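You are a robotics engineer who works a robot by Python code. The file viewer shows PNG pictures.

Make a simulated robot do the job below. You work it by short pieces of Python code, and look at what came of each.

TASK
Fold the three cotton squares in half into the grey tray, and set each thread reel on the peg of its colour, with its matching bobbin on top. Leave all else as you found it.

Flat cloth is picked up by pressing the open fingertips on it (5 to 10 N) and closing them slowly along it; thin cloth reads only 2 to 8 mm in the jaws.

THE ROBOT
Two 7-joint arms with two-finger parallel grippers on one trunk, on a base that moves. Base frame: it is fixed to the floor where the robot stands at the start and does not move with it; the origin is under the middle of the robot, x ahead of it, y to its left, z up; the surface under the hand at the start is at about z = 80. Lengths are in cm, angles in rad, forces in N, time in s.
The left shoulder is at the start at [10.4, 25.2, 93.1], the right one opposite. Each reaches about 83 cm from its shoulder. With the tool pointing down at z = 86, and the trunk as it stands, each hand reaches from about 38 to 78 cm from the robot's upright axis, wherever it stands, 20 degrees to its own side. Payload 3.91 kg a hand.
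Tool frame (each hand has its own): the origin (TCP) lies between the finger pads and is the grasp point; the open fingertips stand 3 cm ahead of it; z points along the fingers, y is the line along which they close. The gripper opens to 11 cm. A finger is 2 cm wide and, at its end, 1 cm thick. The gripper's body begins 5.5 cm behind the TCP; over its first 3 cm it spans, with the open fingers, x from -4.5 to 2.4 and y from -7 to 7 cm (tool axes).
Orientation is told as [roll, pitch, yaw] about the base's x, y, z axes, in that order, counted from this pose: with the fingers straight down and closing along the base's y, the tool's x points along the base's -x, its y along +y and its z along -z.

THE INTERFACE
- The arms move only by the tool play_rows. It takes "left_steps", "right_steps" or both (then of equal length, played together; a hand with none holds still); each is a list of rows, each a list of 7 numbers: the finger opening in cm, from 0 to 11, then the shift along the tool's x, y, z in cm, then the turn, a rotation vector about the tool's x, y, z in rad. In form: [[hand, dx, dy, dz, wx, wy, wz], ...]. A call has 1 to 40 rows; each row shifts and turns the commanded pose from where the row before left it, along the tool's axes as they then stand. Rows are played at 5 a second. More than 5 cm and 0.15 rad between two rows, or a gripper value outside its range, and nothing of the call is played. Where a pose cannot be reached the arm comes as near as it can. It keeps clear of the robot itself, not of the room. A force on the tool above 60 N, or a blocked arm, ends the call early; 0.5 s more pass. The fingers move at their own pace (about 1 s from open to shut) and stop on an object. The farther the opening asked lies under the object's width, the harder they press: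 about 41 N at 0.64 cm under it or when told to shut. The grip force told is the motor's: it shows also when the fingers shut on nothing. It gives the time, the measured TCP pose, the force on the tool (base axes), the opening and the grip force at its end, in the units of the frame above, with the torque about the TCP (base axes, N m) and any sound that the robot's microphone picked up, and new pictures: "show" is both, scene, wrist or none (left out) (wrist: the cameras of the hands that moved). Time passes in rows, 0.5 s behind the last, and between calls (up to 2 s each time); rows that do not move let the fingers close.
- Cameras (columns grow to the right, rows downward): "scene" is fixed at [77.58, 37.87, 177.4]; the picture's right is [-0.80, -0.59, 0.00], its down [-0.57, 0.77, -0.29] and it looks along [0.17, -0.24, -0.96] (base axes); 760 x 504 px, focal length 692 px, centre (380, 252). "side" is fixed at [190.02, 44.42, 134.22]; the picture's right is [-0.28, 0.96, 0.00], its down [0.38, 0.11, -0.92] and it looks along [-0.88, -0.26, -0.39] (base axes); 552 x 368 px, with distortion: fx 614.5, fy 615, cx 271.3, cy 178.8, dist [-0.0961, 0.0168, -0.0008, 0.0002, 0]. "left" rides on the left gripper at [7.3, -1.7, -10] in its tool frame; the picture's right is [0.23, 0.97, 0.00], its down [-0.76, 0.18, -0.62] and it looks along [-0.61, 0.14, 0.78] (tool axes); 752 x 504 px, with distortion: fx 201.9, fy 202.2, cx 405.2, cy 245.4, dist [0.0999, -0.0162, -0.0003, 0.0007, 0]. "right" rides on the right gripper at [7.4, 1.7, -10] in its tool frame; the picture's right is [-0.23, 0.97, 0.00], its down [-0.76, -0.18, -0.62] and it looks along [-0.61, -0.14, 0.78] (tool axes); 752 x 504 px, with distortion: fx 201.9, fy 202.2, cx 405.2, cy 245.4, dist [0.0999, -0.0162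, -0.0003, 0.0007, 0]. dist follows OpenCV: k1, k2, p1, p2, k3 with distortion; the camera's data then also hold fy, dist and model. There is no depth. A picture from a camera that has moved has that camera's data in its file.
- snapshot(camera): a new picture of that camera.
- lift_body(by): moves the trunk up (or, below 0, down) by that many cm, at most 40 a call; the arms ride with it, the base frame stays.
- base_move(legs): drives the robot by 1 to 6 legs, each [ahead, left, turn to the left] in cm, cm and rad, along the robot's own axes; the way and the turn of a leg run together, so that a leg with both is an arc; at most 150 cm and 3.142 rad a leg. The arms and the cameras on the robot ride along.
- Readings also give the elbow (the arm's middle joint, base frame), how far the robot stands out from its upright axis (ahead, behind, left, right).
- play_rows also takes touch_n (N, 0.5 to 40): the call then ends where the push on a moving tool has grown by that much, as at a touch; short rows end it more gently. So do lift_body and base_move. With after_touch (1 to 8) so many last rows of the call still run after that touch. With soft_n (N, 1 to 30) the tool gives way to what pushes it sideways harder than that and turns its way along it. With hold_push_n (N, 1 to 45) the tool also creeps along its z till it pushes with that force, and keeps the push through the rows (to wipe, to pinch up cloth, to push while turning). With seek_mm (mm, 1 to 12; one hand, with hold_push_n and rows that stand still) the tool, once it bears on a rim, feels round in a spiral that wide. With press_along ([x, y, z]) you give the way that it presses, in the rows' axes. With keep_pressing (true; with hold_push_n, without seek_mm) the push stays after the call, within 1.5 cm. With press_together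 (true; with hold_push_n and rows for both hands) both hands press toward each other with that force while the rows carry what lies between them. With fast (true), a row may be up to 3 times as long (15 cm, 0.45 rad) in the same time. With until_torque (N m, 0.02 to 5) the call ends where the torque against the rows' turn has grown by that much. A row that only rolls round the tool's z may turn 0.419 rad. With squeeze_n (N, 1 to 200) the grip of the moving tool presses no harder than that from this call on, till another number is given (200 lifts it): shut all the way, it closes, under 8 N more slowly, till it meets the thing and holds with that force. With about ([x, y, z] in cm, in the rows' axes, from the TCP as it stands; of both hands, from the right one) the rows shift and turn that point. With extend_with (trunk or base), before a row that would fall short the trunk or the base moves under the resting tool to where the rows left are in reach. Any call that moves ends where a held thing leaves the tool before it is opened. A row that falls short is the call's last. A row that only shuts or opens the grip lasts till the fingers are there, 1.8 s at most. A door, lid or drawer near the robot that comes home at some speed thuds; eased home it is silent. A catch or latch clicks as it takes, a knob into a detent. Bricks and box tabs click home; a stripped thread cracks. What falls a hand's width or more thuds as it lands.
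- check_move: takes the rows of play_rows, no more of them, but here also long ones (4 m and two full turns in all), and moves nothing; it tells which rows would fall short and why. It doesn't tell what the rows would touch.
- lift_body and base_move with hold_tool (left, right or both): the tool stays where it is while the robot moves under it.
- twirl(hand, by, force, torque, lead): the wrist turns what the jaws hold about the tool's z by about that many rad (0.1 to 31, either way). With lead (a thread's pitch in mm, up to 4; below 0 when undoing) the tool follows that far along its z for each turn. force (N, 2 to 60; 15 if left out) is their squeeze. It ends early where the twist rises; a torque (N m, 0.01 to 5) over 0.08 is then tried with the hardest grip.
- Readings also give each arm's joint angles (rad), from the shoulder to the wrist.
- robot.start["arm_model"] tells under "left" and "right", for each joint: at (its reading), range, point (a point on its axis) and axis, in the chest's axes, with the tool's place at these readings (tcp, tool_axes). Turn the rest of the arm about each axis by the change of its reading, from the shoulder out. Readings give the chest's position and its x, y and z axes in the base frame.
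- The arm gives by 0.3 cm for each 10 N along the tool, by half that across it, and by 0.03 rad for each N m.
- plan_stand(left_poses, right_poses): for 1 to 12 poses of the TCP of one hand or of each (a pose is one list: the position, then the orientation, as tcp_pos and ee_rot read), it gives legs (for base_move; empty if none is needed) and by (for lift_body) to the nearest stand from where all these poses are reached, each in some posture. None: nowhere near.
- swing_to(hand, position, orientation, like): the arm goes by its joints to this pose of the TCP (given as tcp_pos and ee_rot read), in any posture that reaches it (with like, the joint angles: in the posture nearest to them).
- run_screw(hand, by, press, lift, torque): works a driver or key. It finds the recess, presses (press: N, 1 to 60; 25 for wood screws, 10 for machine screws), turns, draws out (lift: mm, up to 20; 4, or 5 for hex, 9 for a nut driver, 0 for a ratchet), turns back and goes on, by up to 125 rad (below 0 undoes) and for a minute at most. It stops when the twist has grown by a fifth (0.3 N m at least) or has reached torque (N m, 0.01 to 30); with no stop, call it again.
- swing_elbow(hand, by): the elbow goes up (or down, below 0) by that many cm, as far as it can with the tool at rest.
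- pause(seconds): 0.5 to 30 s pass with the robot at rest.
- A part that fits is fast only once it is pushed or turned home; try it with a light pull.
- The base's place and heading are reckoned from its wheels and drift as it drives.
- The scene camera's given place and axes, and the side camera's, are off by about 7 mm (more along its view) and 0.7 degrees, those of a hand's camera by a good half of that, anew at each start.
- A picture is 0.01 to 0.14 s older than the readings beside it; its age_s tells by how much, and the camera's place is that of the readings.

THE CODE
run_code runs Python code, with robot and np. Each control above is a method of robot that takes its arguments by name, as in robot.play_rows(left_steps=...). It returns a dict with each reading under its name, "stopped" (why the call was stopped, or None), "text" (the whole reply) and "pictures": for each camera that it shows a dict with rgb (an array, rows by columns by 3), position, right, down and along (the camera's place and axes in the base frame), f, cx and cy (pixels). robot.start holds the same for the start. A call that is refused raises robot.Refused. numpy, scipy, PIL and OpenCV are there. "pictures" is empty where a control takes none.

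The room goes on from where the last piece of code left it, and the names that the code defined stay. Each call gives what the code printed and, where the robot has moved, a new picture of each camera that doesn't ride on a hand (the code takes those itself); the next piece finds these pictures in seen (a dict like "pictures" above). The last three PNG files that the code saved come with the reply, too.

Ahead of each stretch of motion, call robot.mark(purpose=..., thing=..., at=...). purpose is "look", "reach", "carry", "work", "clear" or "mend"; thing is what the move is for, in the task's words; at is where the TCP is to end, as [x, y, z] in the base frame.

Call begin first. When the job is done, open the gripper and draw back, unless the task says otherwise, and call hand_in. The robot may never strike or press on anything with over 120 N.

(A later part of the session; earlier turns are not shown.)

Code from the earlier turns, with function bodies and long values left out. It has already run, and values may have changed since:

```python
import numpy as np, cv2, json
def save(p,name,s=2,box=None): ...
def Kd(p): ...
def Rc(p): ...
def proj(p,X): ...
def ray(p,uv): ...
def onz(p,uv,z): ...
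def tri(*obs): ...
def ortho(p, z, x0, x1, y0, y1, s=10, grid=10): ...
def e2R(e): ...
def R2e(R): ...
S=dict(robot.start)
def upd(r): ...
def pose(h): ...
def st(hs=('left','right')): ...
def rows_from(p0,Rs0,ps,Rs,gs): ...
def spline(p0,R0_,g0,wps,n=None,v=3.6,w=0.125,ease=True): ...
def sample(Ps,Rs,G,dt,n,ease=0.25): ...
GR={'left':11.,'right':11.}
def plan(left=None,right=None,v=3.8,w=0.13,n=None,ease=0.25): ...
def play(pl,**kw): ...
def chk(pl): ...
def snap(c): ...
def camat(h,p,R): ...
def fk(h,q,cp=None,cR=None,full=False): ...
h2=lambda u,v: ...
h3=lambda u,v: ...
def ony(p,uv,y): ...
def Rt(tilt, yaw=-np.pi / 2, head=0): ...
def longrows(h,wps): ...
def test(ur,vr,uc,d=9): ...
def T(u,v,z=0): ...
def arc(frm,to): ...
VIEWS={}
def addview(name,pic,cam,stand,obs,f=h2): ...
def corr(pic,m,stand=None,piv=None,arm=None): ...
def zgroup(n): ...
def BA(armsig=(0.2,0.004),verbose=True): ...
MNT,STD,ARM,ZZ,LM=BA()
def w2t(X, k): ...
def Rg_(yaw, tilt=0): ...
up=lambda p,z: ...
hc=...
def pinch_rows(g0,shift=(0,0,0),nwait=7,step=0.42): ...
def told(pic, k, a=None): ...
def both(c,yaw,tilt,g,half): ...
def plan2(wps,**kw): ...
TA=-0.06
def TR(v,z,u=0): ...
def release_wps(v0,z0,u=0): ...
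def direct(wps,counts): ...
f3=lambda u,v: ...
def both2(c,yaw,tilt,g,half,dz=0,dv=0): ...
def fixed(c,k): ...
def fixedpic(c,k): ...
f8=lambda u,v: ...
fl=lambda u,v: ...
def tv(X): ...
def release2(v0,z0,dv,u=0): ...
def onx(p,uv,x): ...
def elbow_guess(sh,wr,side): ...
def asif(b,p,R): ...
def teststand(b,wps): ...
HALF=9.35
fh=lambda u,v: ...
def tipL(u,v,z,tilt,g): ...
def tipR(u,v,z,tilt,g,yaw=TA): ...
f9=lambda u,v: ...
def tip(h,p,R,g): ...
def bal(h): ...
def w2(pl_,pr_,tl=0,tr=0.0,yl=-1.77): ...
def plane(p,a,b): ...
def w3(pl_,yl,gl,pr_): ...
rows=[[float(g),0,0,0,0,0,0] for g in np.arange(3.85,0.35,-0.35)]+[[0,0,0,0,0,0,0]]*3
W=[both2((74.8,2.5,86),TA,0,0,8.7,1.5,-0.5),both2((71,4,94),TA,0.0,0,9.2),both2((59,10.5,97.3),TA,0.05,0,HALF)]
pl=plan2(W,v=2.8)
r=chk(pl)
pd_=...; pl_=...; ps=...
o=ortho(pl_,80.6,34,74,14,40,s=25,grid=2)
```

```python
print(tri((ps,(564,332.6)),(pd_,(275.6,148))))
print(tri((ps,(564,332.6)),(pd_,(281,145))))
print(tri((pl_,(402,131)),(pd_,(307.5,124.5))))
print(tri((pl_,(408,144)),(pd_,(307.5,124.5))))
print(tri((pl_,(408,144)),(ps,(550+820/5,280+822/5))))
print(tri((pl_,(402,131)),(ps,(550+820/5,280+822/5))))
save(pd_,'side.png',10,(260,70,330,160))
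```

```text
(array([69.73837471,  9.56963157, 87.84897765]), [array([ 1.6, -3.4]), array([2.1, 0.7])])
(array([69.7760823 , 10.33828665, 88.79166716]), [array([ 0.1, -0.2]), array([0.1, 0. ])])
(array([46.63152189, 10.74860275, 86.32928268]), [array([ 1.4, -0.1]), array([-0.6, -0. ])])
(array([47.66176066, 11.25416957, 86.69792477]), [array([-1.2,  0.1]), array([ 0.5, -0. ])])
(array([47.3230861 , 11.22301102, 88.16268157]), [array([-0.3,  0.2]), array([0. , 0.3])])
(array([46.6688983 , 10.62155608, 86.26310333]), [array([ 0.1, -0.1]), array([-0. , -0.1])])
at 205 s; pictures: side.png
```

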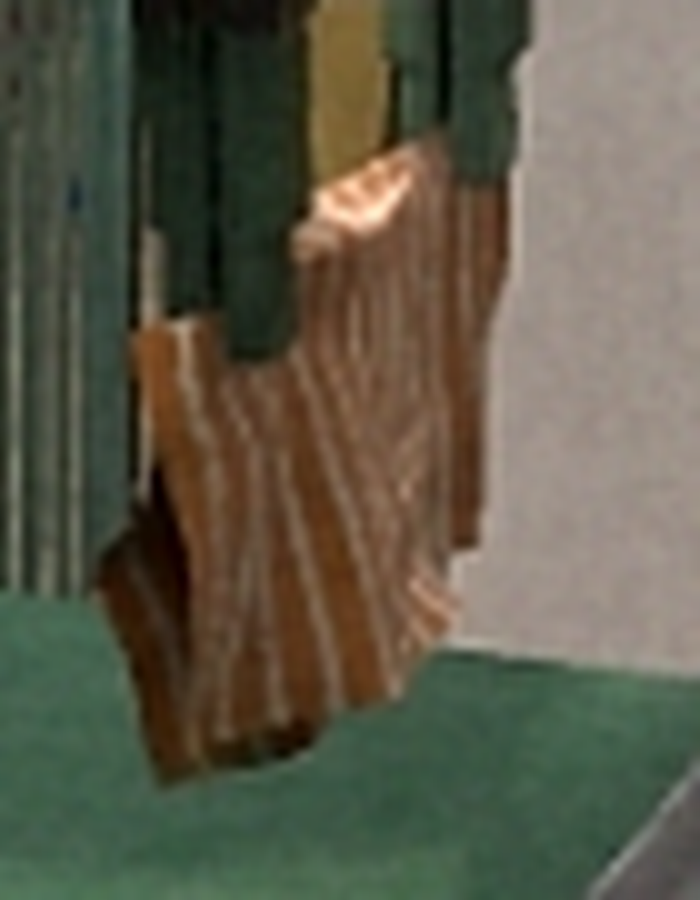

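```python
HALF=9.15
W=[both2(TR(-3,96.8),TA,0.2,0,HALF,-0.6,0),both2(TR(4,95.2),TA,0.33,0,HALF,-1.1,0),both2(TR(6.1,92.4),TA,0.4,0,HALF,-1.3,0)]
pl=plan2(W,v=2.2); r=chk(pl)
if 'short' not in r['text']:
    robot.mark(purpose="carry",thing="orange cotton square",at=W[-1]['left'][0].tolist())
    play(pl); st()
    pl_=hc(snap('left'),'left'); save(pl_,'left.png',1.5)
    pr_=hc(snap('right'),'right'); save(pr_,'right.png',1.5)
    pd_=fixedpic('side',3); save(pd_,'side.png',7,(300,80,430,210))
    ps=fixedpic('scene',3)
```

```text
13 rows: every row is in reach
t 208.1 stopped: None base [57.82, -38.0, 1.497] chest [58.24, -31.49, 104.3]
  left [45.05, 32.57, 95.69] [0.401, 0.002, -0.061] F [0.5, -0.2, 0.0] open 0.22 g 40.4 elb [23.2, 3.31, 108.99] q [2.354, 0.466, -1.583, 1.258, 1.419, -1.415, -0.754]
  right [63.35, 31.52, 94.76] [0.41, 0.0, -0.061] F [0.0, 0.1, 0.2] open 0.2 g 14.4 elb [83.39, 0.99, 110.2] q [2.388, 0.017, -1.695, 0.923, -1.642, 1.354, -0.656]
at 209 s; pictures: scene, side, left.png, right.png, side.png
```

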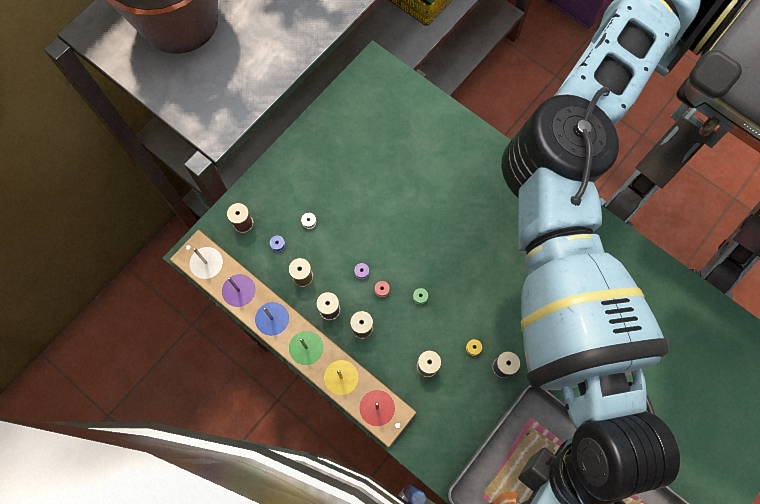

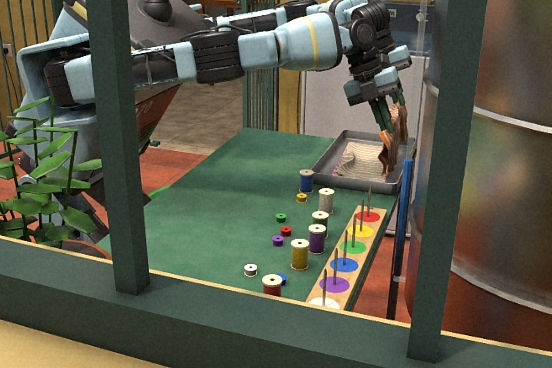

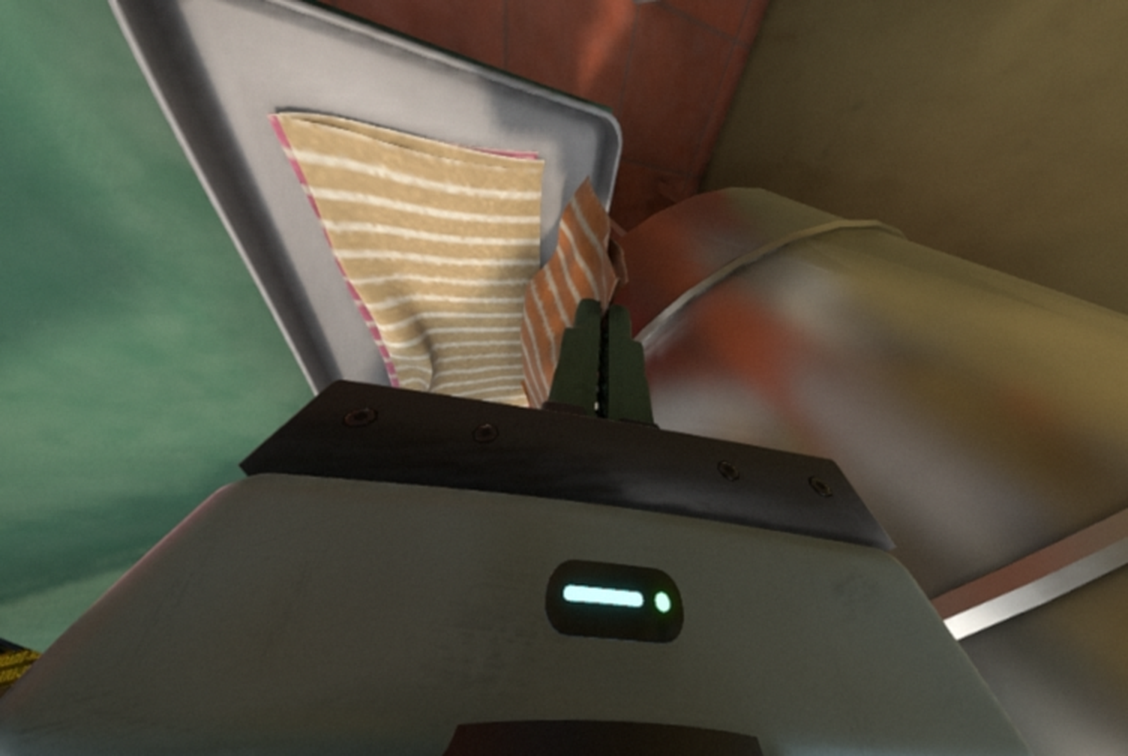

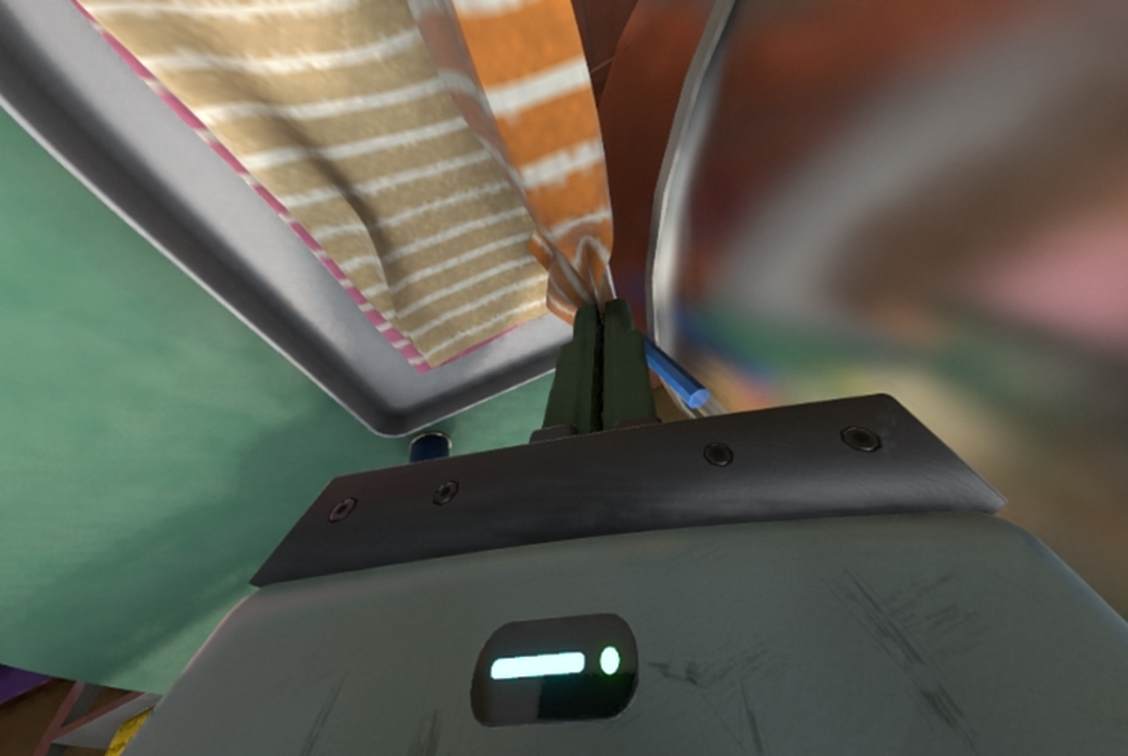

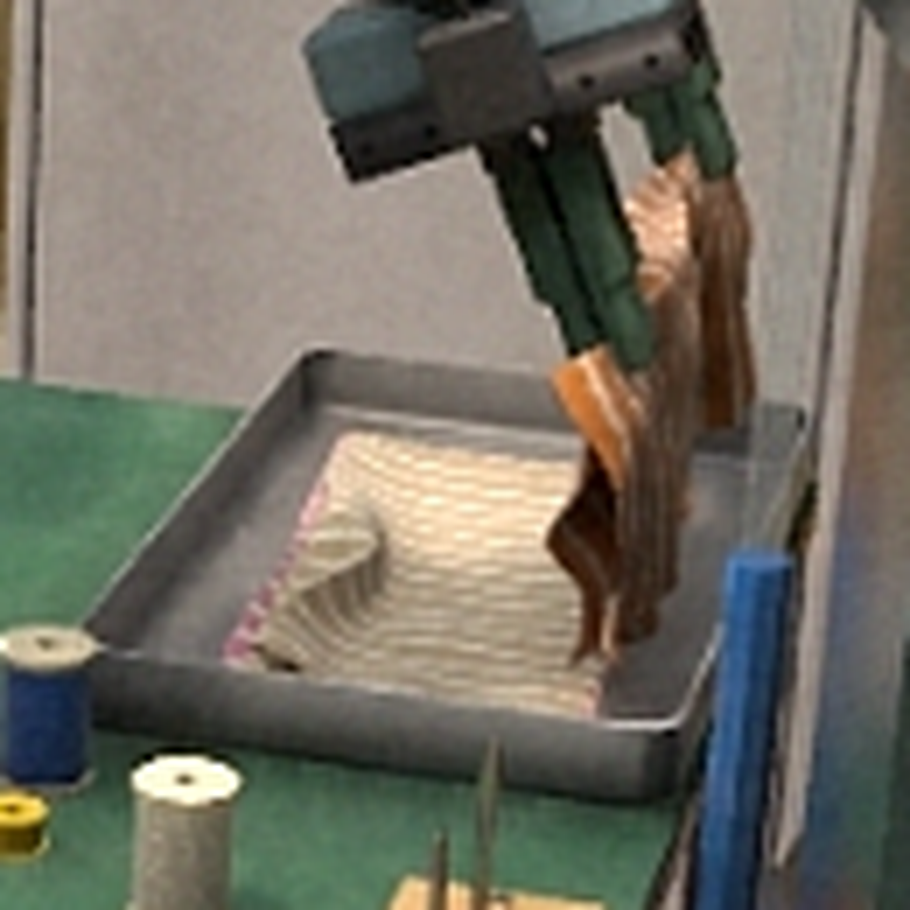

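```python
W=[both2(TR(4.7,89.9),TA,0.45,0,HALF,-1.1,0.1),both2(TR(0.3,86.2),TA,0.55,0,HALF,-0.5,0.5),both2(TR(-3.6,83.6),TA,0.6,0,HALF,0.2,0.8)]
pl=plan2(W,v=1.2); r=chk(pl)
if 'short' not in r['text']:
    robot.mark(purpose="work",thing="orange cotton square",at=W[-1]['left'][0].tolist())
    play(pl); st()
    pl_=hc(snap('left'),'left'); save(pl_,'left.png',1.5)
    pr_=hc(snap('right'),'right'); save(pr_,'right.png',1.5)
    pd_=fixedpic('side',3); save(pd_,'side.png',7,(300,80,430,210))
    ps=fixedpic('scene',3)
```

```text
15 rows: every row is in reach
t 212.2 stopped: None base [57.81, -38.0, 1.497] chest [58.24, -31.6, 104.83]
  left [44.31, 22.05, 85.61] [0.602, 0.005, -0.061] F [0.5, 0.0, 0.1] open 0.22 g 40.9 elb [15.21, 0.0, 104.41] q [2.197, 0.731, -1.693, 1.953, 0.972, -1.302, -0.229]
  right [62.74, 21.58, 86.41] [0.597, 0.005, -0.056] F [-0.2, 0.3, 0.2] open 0.2 g 13.7 elb [90.3, 0.41, 109.59] q [2.363, 0.22, -1.868, 1.658, -2.009, 1.236, -0.012]
at 212 s; pictures: scene, side, left.png, right.png, side.png
```

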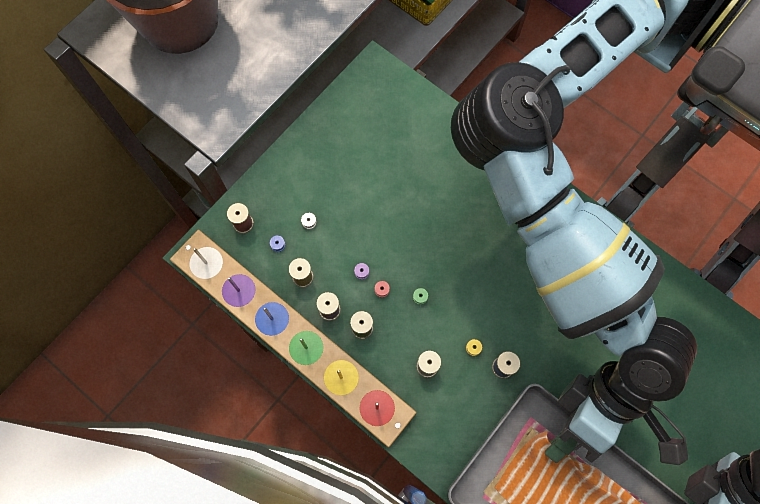

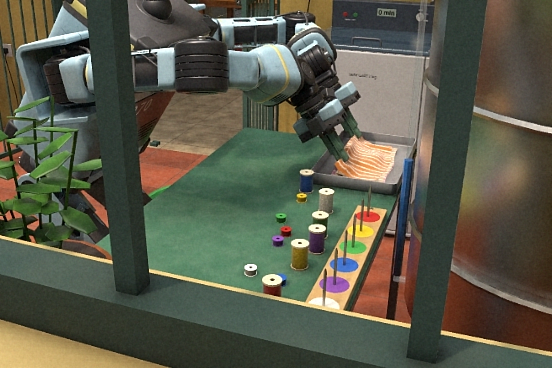

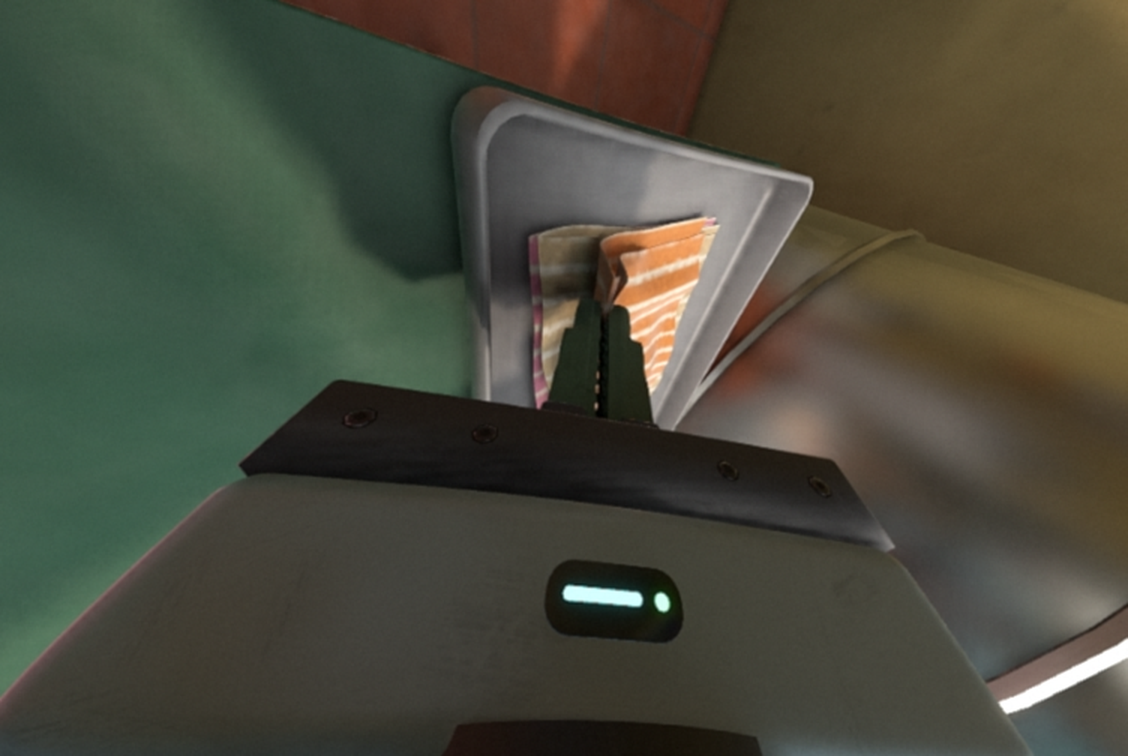

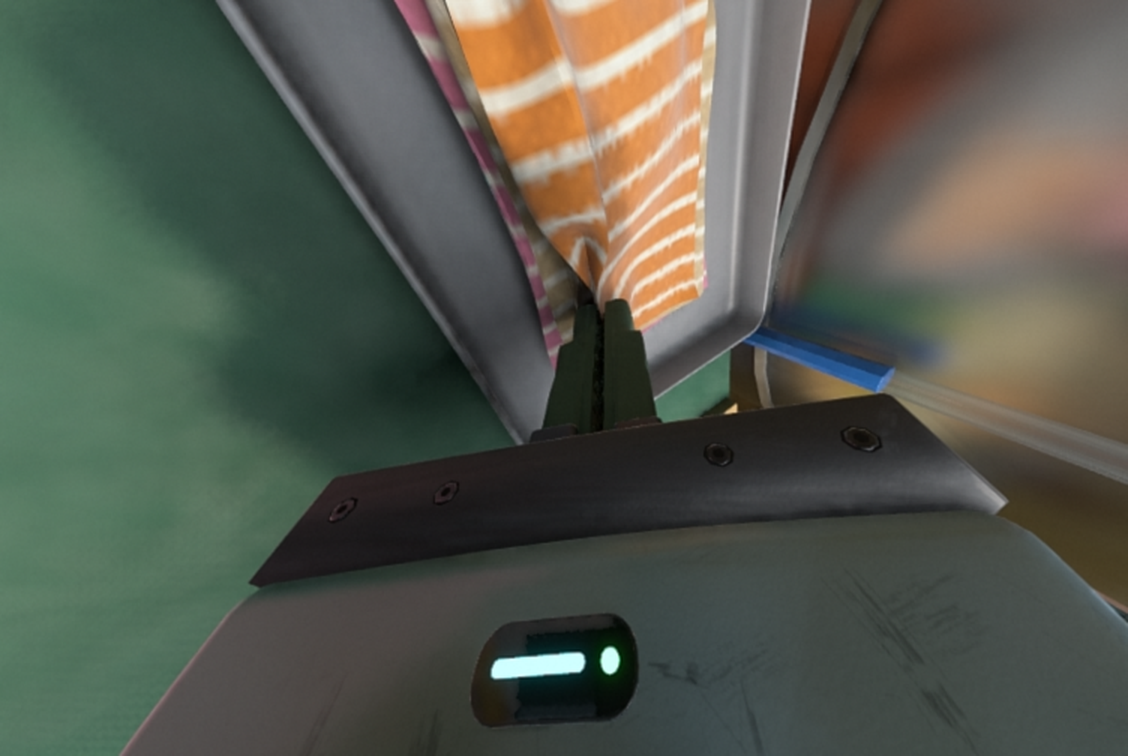

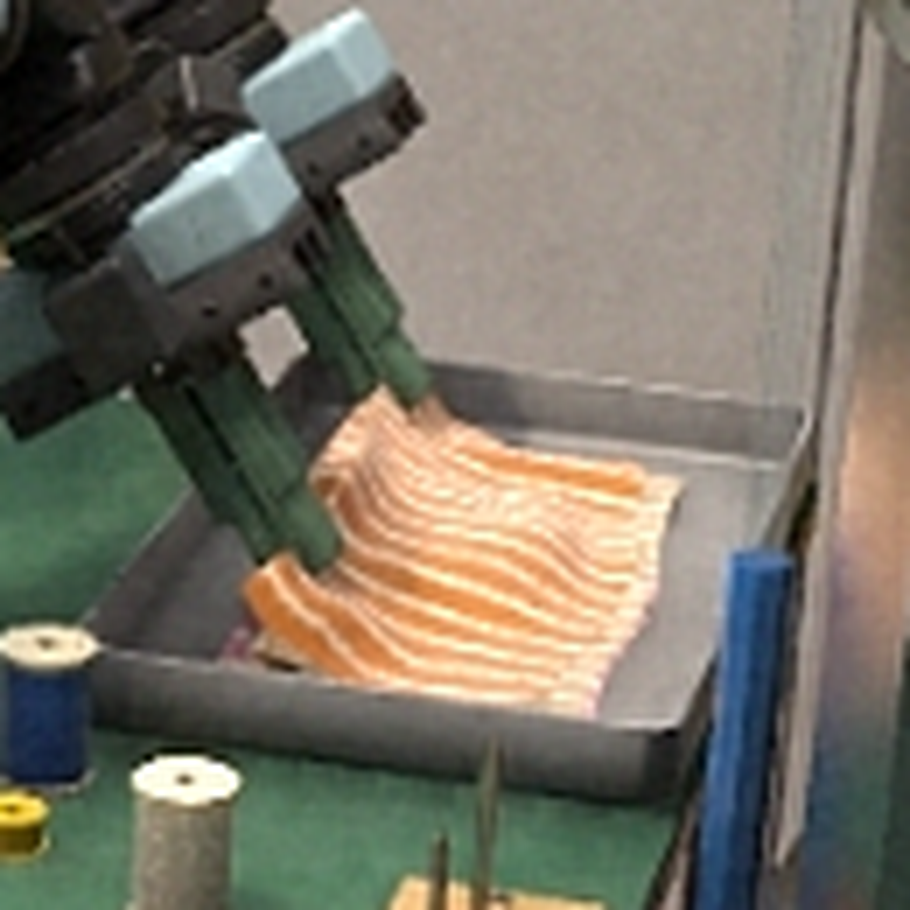

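```python
W=release2(-3.2,83.5,1.2)
pl=direct(W,[2,3,2,3,3]); r=chk(pl)
if 'short' not in r['text']:
    robot.mark(purpose="clear",thing="orange cotton square",at=W[-1]['left'][0].tolist())
    play(pl); st()
    pl_=hc(snap('left'),'left'); save(pl_,'left.png',1.5)
    pr_=hc(snap('right'),'right'); save(pr_,'right.png',1.5)
    pd_=fixedpic('side',3); save(pd_,'side.png',7,(300,80,430,210))
    ps=fixedpic('scene',3)
```

```text
13 rows: every row is in reach
t 215.4 stopped: None base [57.81, -38.0, 1.497] chest [58.22, -31.58, 104.81]
  left [45.67, 15.94, 94.56] [0.307, -0.005, -0.059] F [0.5, -0.2, -0.3] open 4.02 g 0.0 elb [16.28, 0.09, 109.38] q [2.367, 0.691, -1.546, 1.941, 1.485, -1.56, -0.307]
  right [63.84, 14.93, 95.14] [0.297, -0.002, -0.056] F [0.0, 0.4, 0.2] open 3.98 g 0.0 elb [92.49, -1.27, 114.11] q [2.494, 0.293, -1.686, 1.703, -1.548, 1.459, -0.18]
at 215 s; pictures: scene, side, left.png, right.png, side.png
```

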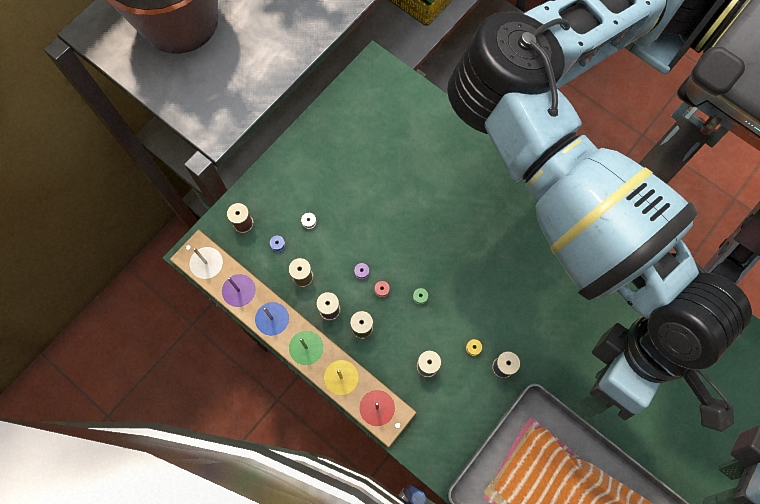

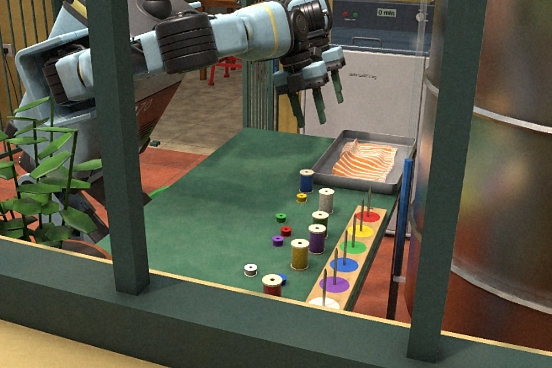

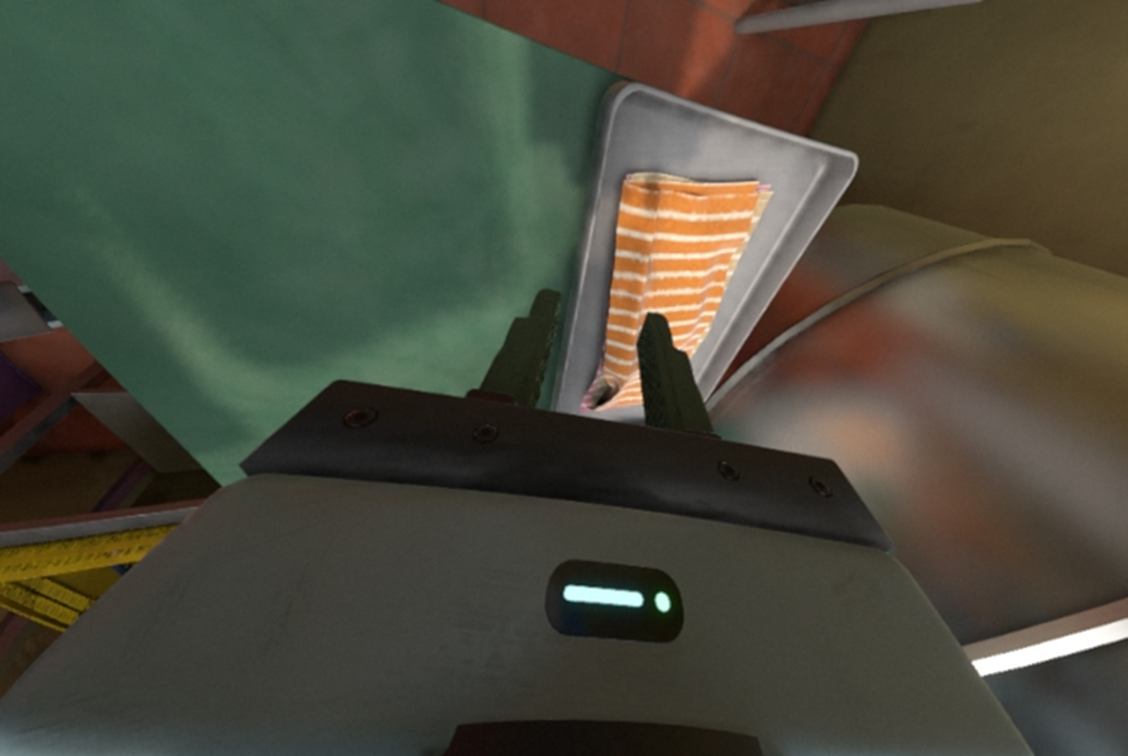

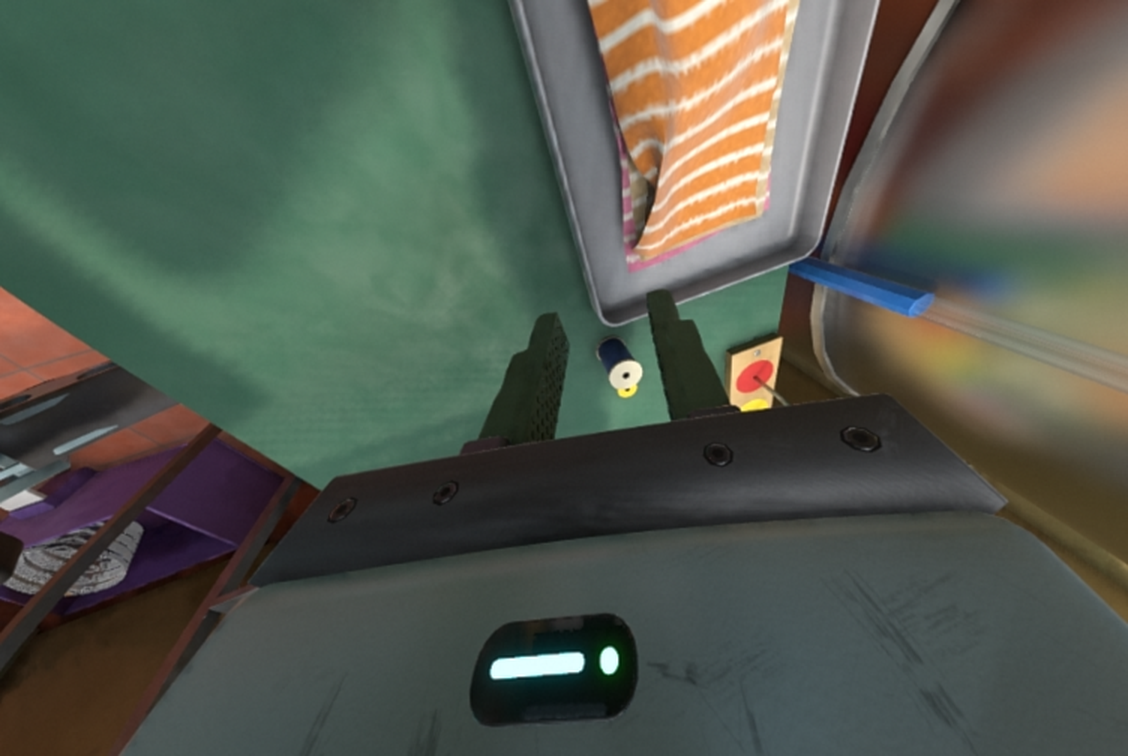

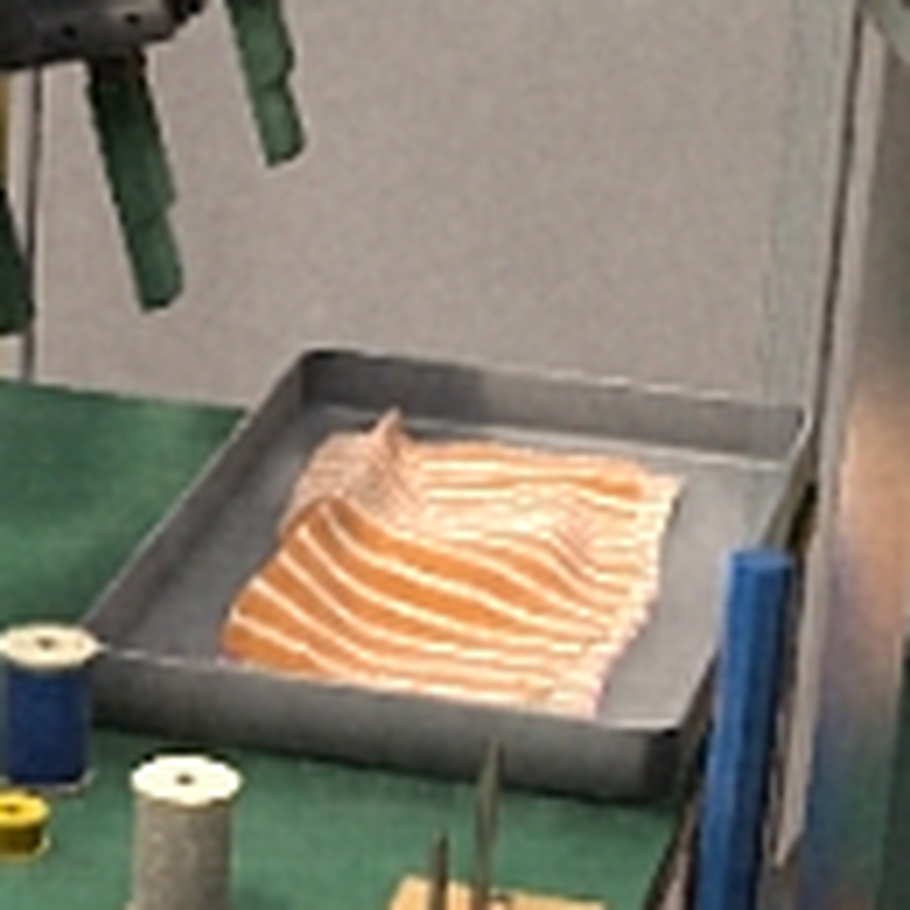

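```python
save(pl_,'a.png',6,(380,100,540,290))
save(ortho(pl_,81.4,36,72,15,39,s=30,grid=2),'b.png',1)
save(ps,'c.png',6,(470,400,660,504))
print(tv(tri((pd_,(300+335/7,80+497/7)),(pr_,(662/1.5,152/1.5)))[0]), tri((pd_,(300+335/7,80+497/7)),(pr_,(662/1.5,152/1.5)))[1])
print(tv(tri((pd_,(300+392/7,80+410/7)),(pl_,(658/1.5,205/1.5)))[0]), tri((pd_,(300+392/7,80+410/7)),(pl_,(658/1.5,205/1.5)))[1])
```

```text
[ 5.73 -3.63 85.  ] [array([-1.4,  0.5]), array([ 3.9, -2.9])]
[-10.86  -4.98  82.5 ] [array([-0.3,  0.1]), array([ 0.8, -0.1])]
at 215 s; pictures: a.png, b.png, c.png
```

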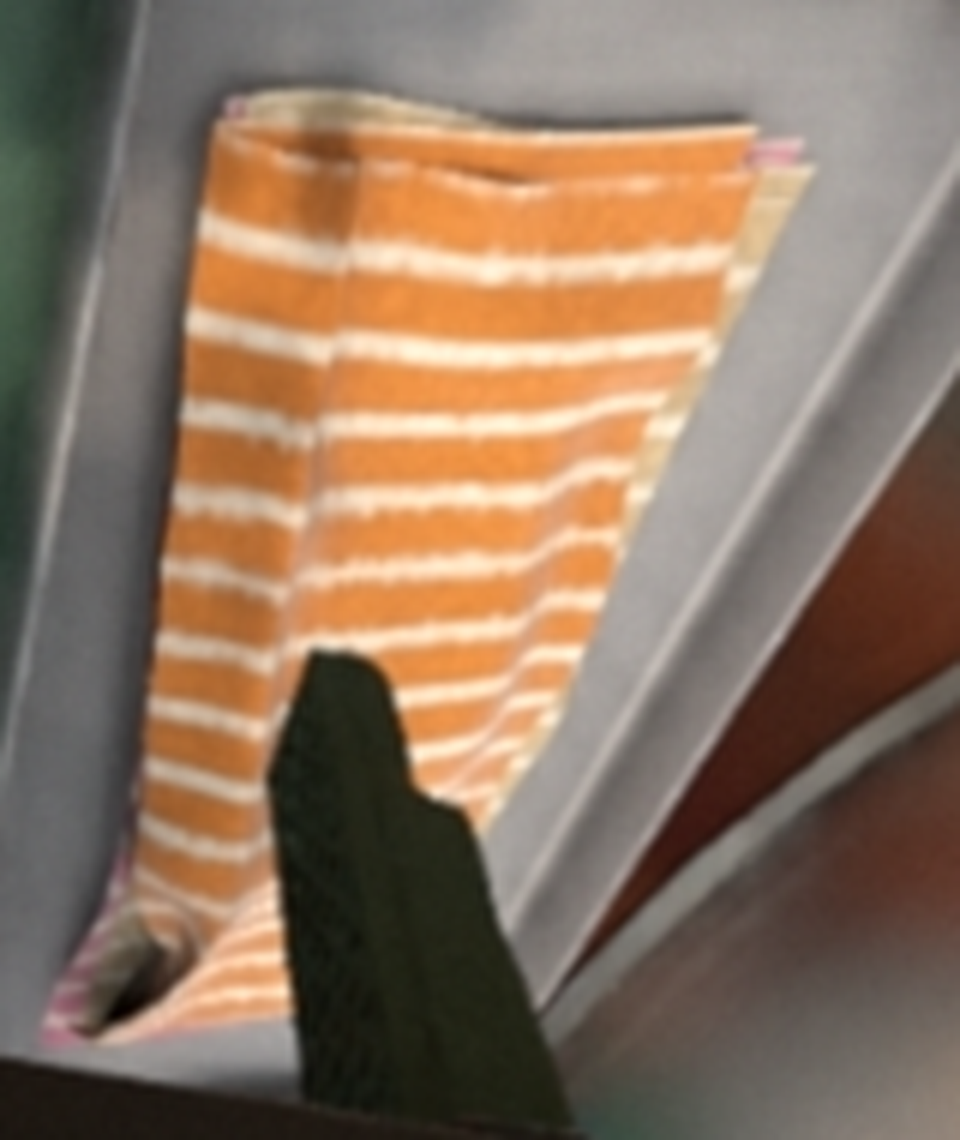

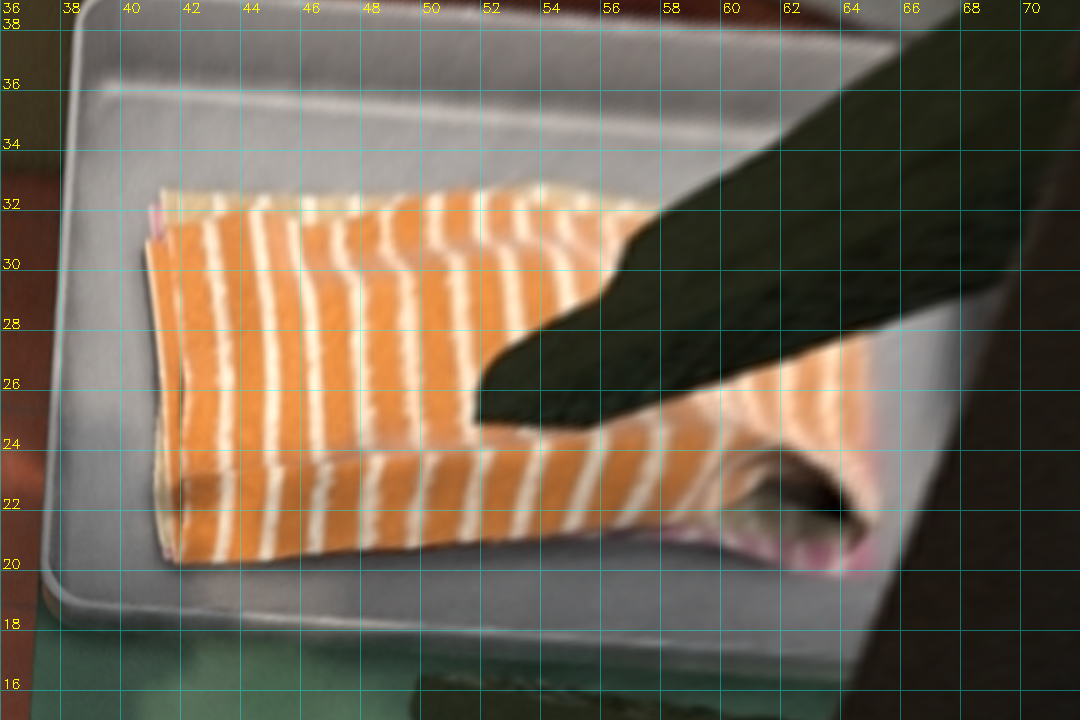

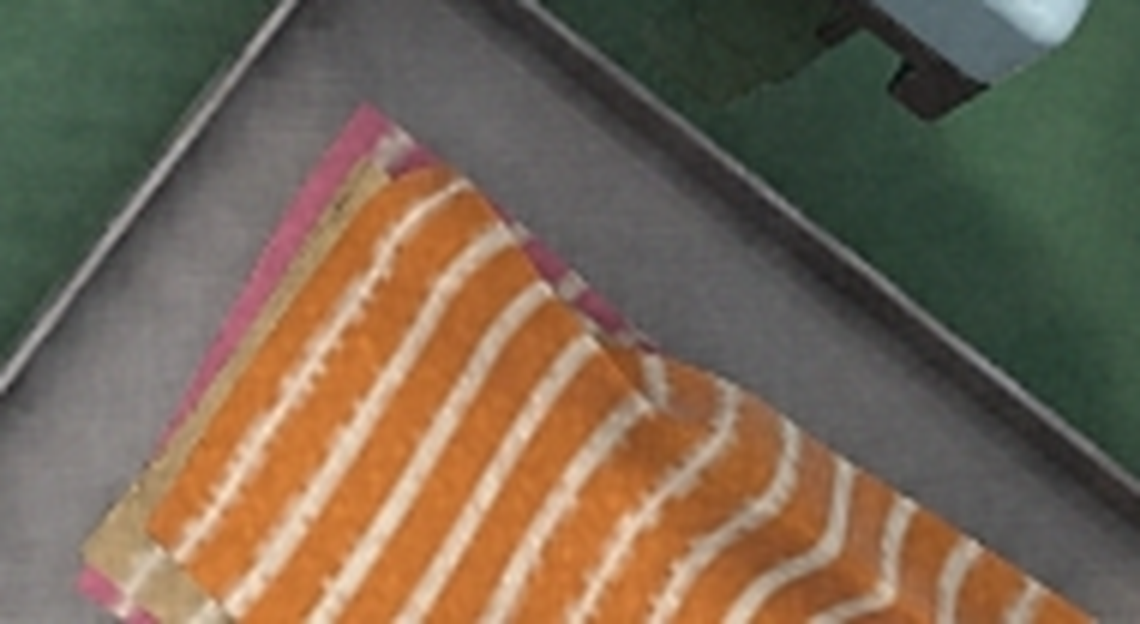

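```python
YR=TA+np.pi/2; RV=Rg_(YR,0)
off=np.array([1.1,-0.45,0])
def P(k,z): 
    p=np.array(LM[k])+off; p[2]=z; return p
keys=[k for k in LM]
print(keys)
seq=[('r_blue',85.6),('pb_red',95),('pb_red',87),('pb_blue',95),('pb_white',95),('pb_white',87),('r_red',85.6),('b_white',83.5),('b_yellow',83.5)]
for b in [(72,-33,1.5),(76,-33,1.5),(76,-31,1.5),(79,-32,1.5),(74,-32,1.4)]:
    try: teststand(b,[{'right':(P(k,z),RV,4)} for k,z in seq])
    except Exception as e: print(b,e)
```

```text
['b_blue', 'b_green', 'b_purple', 'b_red', 'b_white', 'b_yellow', 'orA', 'orB', 'orC', 'orD', 'pb_blue', 'pb_green', 'pb_purple', 'pb_red', 'pb_white', 'pb_yellow', 'pinkA', 'pinkB', 'pinkC', 'pinkD', 'r_blue', 'r_green', 'r_purple', 'r_red', 'r_white', 'r_yellow', 'screw1', 'screw2', 'tanA', 'tanB', 'tanC', 'tanD']
(72, -33, 1.5) every row is in reach elbow [[102.0, 7.0, 104.0], [100.0, 6.0, 109.0], [102.0, 7.0, 105.0], [114.0, 2.0, 109.0], [118.0, -0.0, 109.0], [119.0, -1.0, 105.0], [125.0, -8.0, 104.0], [126.0, -9.0, 103.0], [107.0, 6.0, 103.0]]
(76, -33, 1.5) every row is in reach elbow [[102.0, 7.0, 104.0], [101.0, 6.0, 109.0], [102.0, 7.0, 105.0], [116.0, 3.0, 109.0], [121.0, -0.0, 109.0], [122.0, -0.0, 105.0], [128.0, -6.0, 104.0], [129.0, -7.0, 103.0], [107.0, 6.0, 103.0]]
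(76, -31, 1.5) every row is in reach elbow [[103.0, 9.0, 104.0], [103.0, 8.0, 109.0], [104.0, 9.0, 105.0], [118.0, 4.0, 109.0], [123.0, 0.0, 109.0], [124.0, 0.0, 105.0], [129.0, -6.0, 104.0], [130.0, -6.0, 103.0], [108.0, 8.0, 103.0]]
(79, -32, 1.5) right hand would fall short: row 1, 2 (row 1: the arm would meet the other arm; short by 2.8 cm and 0.279 rad; another posture of the arm reaches the last pose; with extend_with the robot looks for a place from which the rows are in reach) elbow [[103.0, 8.0, 104.0], [102.0, 7.0, 109.0], [103.0, 8.0, 105.0], [119.0, 4.0, 109.0], [125.0, 1.0, 109.0], [126.0, 1.0, 105.0], [131.0, -5.0, 104.0], [131.0, -5.0, 103.0], [108.0, 8.0, 103.0]]
(74, -32, 1.4) right hand would fall short: row 1, 2 (row 1: the arm would meet the other arm; short by 2.6 cm and 0.279 rad; another posture of the arm reaches the last pose; with extend_with the robot looks for a place from which the rows are in reach) elbow [[102.0, 5.0, 104.0], [98.0, 5.0, 109.0], [100.0, 5.0, 105.0], [114.0, 2.0, 109.0], [118.0, -0.0, 109.0], [119.0, -1.0, 105.0], [126.0, -7.0, 104.0], [127.0, -8.0, 103.0], [106.0, 5.0, 103.0]]
at 215 s; pictures: scene, side
```

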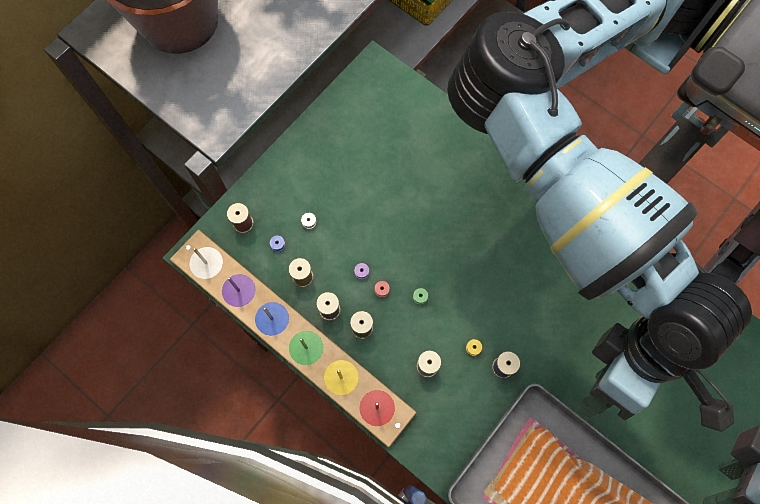

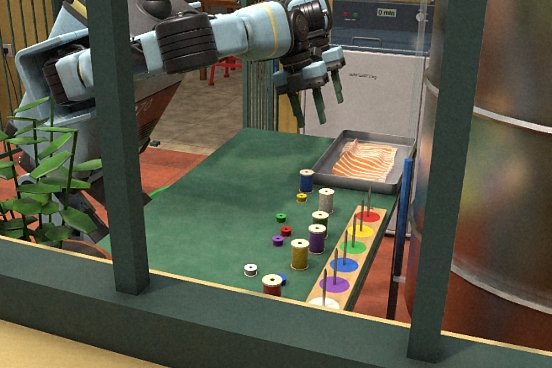

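```python
seq=[('r_blue',85.6),('pb_red',95),('pb_red',87),('pb_blue',95),('pb_white',95.5),('pb_white',87),('r_red',85.6),('b_white',83.5),('b_yellow',83.5)]
for b in [(69,-33,1.5),(66,-33,1.5),(66,-31,1.5),(63,-31,1.5),(68,-32,1.5),(69,-34,1.55)]:
    teststand(b,[{'right':(P(k,z),RV,4)} for k,z in seq])
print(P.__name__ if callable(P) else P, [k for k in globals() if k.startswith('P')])
print(VIEWS.keys(), [(k,v['cam'],v['stand']) for k,v in VIEWS.items()])
```

```text
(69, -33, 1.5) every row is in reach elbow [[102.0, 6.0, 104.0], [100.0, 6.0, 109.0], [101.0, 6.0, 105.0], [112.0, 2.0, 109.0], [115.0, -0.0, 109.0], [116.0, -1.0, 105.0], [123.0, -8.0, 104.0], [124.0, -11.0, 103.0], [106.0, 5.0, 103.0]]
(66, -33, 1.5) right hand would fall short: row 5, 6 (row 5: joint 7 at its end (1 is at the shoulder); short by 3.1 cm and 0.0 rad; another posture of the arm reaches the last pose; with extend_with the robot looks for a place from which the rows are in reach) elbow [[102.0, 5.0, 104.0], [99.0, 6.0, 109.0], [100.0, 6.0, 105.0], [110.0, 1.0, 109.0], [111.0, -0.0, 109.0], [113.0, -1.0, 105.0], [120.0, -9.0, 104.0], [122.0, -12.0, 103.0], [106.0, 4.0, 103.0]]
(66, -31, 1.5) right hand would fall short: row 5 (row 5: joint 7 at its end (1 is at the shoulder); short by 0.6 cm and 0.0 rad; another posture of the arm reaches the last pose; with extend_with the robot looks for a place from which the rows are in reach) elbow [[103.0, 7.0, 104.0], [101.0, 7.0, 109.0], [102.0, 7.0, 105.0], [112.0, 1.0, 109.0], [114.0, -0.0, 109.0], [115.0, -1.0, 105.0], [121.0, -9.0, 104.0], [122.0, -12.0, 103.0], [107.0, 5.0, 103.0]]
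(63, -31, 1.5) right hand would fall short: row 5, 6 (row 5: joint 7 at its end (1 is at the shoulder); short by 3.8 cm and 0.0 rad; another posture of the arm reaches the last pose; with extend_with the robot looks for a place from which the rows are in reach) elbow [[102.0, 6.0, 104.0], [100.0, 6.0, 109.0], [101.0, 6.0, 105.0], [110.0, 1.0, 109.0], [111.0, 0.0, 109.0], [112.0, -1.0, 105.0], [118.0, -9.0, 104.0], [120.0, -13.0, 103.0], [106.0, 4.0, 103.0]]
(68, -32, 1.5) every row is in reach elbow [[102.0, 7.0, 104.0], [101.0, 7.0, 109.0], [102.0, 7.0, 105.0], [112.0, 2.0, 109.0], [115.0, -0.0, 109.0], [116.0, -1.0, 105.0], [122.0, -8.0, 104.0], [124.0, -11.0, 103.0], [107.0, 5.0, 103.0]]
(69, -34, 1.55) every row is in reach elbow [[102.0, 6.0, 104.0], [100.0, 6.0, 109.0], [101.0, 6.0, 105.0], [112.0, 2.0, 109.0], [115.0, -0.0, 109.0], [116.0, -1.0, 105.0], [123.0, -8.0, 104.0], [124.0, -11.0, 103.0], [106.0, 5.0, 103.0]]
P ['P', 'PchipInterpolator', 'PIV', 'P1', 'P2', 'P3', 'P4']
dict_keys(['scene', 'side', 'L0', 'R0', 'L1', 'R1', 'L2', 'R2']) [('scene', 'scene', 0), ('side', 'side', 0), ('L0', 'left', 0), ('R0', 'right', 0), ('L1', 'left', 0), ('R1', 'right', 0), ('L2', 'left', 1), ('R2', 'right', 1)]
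at 215 s; pictures: scene, side
```

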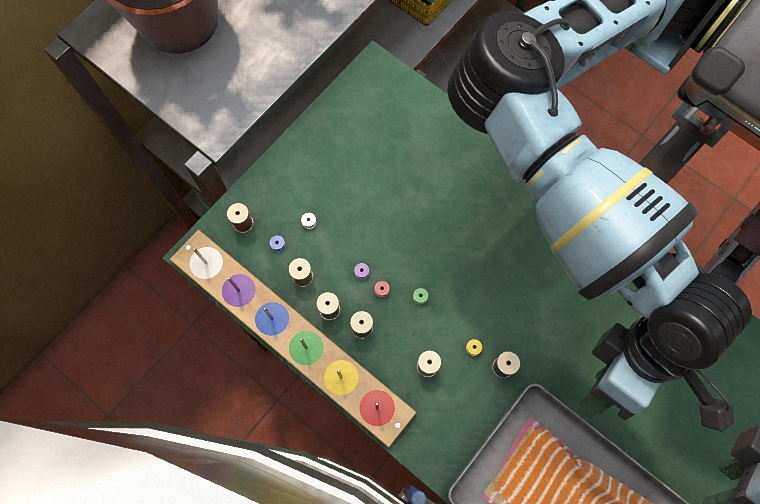

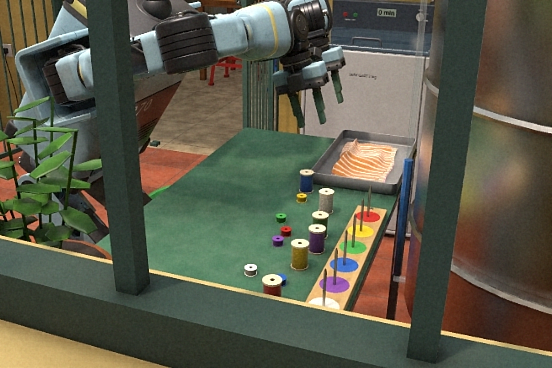

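```python
Pz=P; P={'scene':VIEWS['scene']['pic'],'side':VIEWS['side']['pic']}
def Pz(k,z): 
    p=np.array(LM[k])+off; p[2]=z; return p
YR=1.25; RV=Rg_(YR,0)
B=(70.3,-33,1.5)
teststand(B,[{'right':(Pz(k,z),RV,4)} for k,z in seq])
pr,Rr=asif(B,np.array([73.0,16.0,95]),RV)
pl=plan(left=[((33,2,98),Rg_(0.3,0),4)],right=[(pr,Rr,4.6)]); r=chk(pl)
leg=arc(S['robot x, y, heading'],B); print(leg,pr)
if 'short' not in r['text']:
    robot.mark(purpose="reach",thing="blue thread reel",at=[73.0,16.0,95])
    play(pl); st()
```

```text
(70.3, -33, 1.5) every row is in reach elbow [[102.0, 6.0, 104.0], [100.0, 6.0, 109.0], [101.0, 6.0, 105.0], [113.0, 2.0, 109.0], [116.0, -0.0, 109.0], [117.0, -1.0, 105.0], [124.0, -8.0, 104.0], [125.0, -10.0, 103.0], [107.0, 5.0, 103.0]]
12 rows: every row is in reach
[5.889135718173804, -12.096210821702202, 0.0029999999999998916] [60.65698763 10.99167951 95.        ]
t 218.3 stopped: None base [57.82, -38.0, 1.497] chest [58.25, -31.59, 104.81]
  left [33.04, 2.04, 98.04] [-0.004, 0.004, 0.302] F [0.6, -0.2, -0.1] open 4.02 g 0.0 elb [5.81, -9.7, 108.8] q [2.435, 1.122, -1.407, 2.251, 1.934, -1.812, -0.012]
  right [60.65, 11.06, 94.84] [-0.002, -0.005, 1.244] F [0.1, 0.8, 0.3] open 4.58 g 0.0 elb [89.39, 0.2, 111.39] q [2.391, 0.197, -1.557, 1.571, -1.347, 1.632, -1.506]
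at 218 s; pictures: scene, side
```

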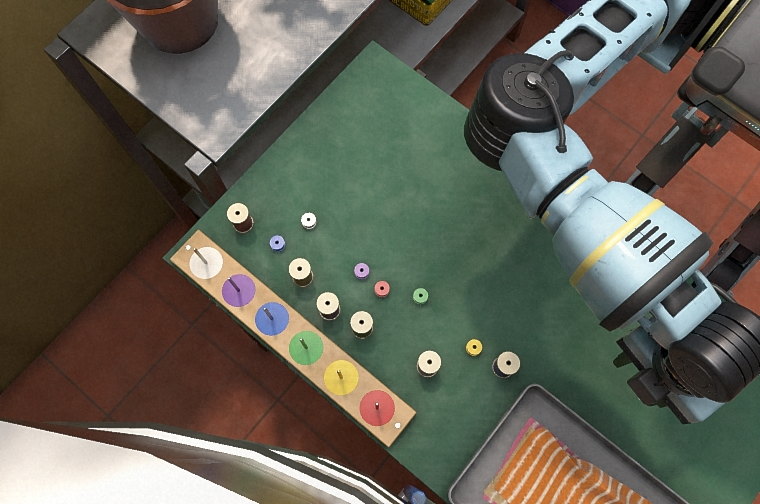

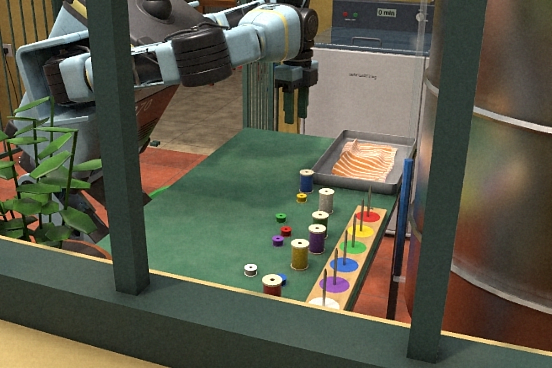

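```python
r=upd(robot.base_move(legs=[[5.9,-12.1,0.0]])); print(r['text'][:300]); st()
R3=snap('right'); save(R3,'right.png',2)
S3=snap('scene'); save(S3,'scene.png',2)
```

```text
clock: 220.3
left_tcp_pos: [45.65, 7.16, 98.06]
left_ee_rot: [-0.004, 0.004, 0.304]
left_wrist_force: [0.3, 0.0, 0.1]
left_wrist_torque: [-0.01, 0.05, -0.02]
left_opening: 4.02
left_gripper_force: 0.2
left_joint angles: [2.435, 1.122, -1.407, 2.251, 1.934, -1.812, -0.012]
left_elbow: [18.42, -4.7, 1
t 220.3 stopped: None base [70.23, -32.83, 1.498] chest [70.9, -26.42, 104.79]
  left [45.65, 7.16, 98.06] [-0.004, 0.004, 0.304] F [0.3, 0.0, 0.1] open 4.02 g 0.2 elb [18.42, -4.7, 108.81] q [2.435, 1.122, -1.407, 2.251, 1.934, -1.812, -0.012]
  right [73.26, 16.19, 94.87] [-0.002, -0.005, 1.244] F [0.2, 0.5, 0.2] open 4.58 g 0.0 elb [101.99, 5.4, 111.4] q [2.393, 0.199, -1.557, 1.573, -1.347, 1.632, -1.503]
at 220 s; pictures: scene, side, right.png, scene.png
```

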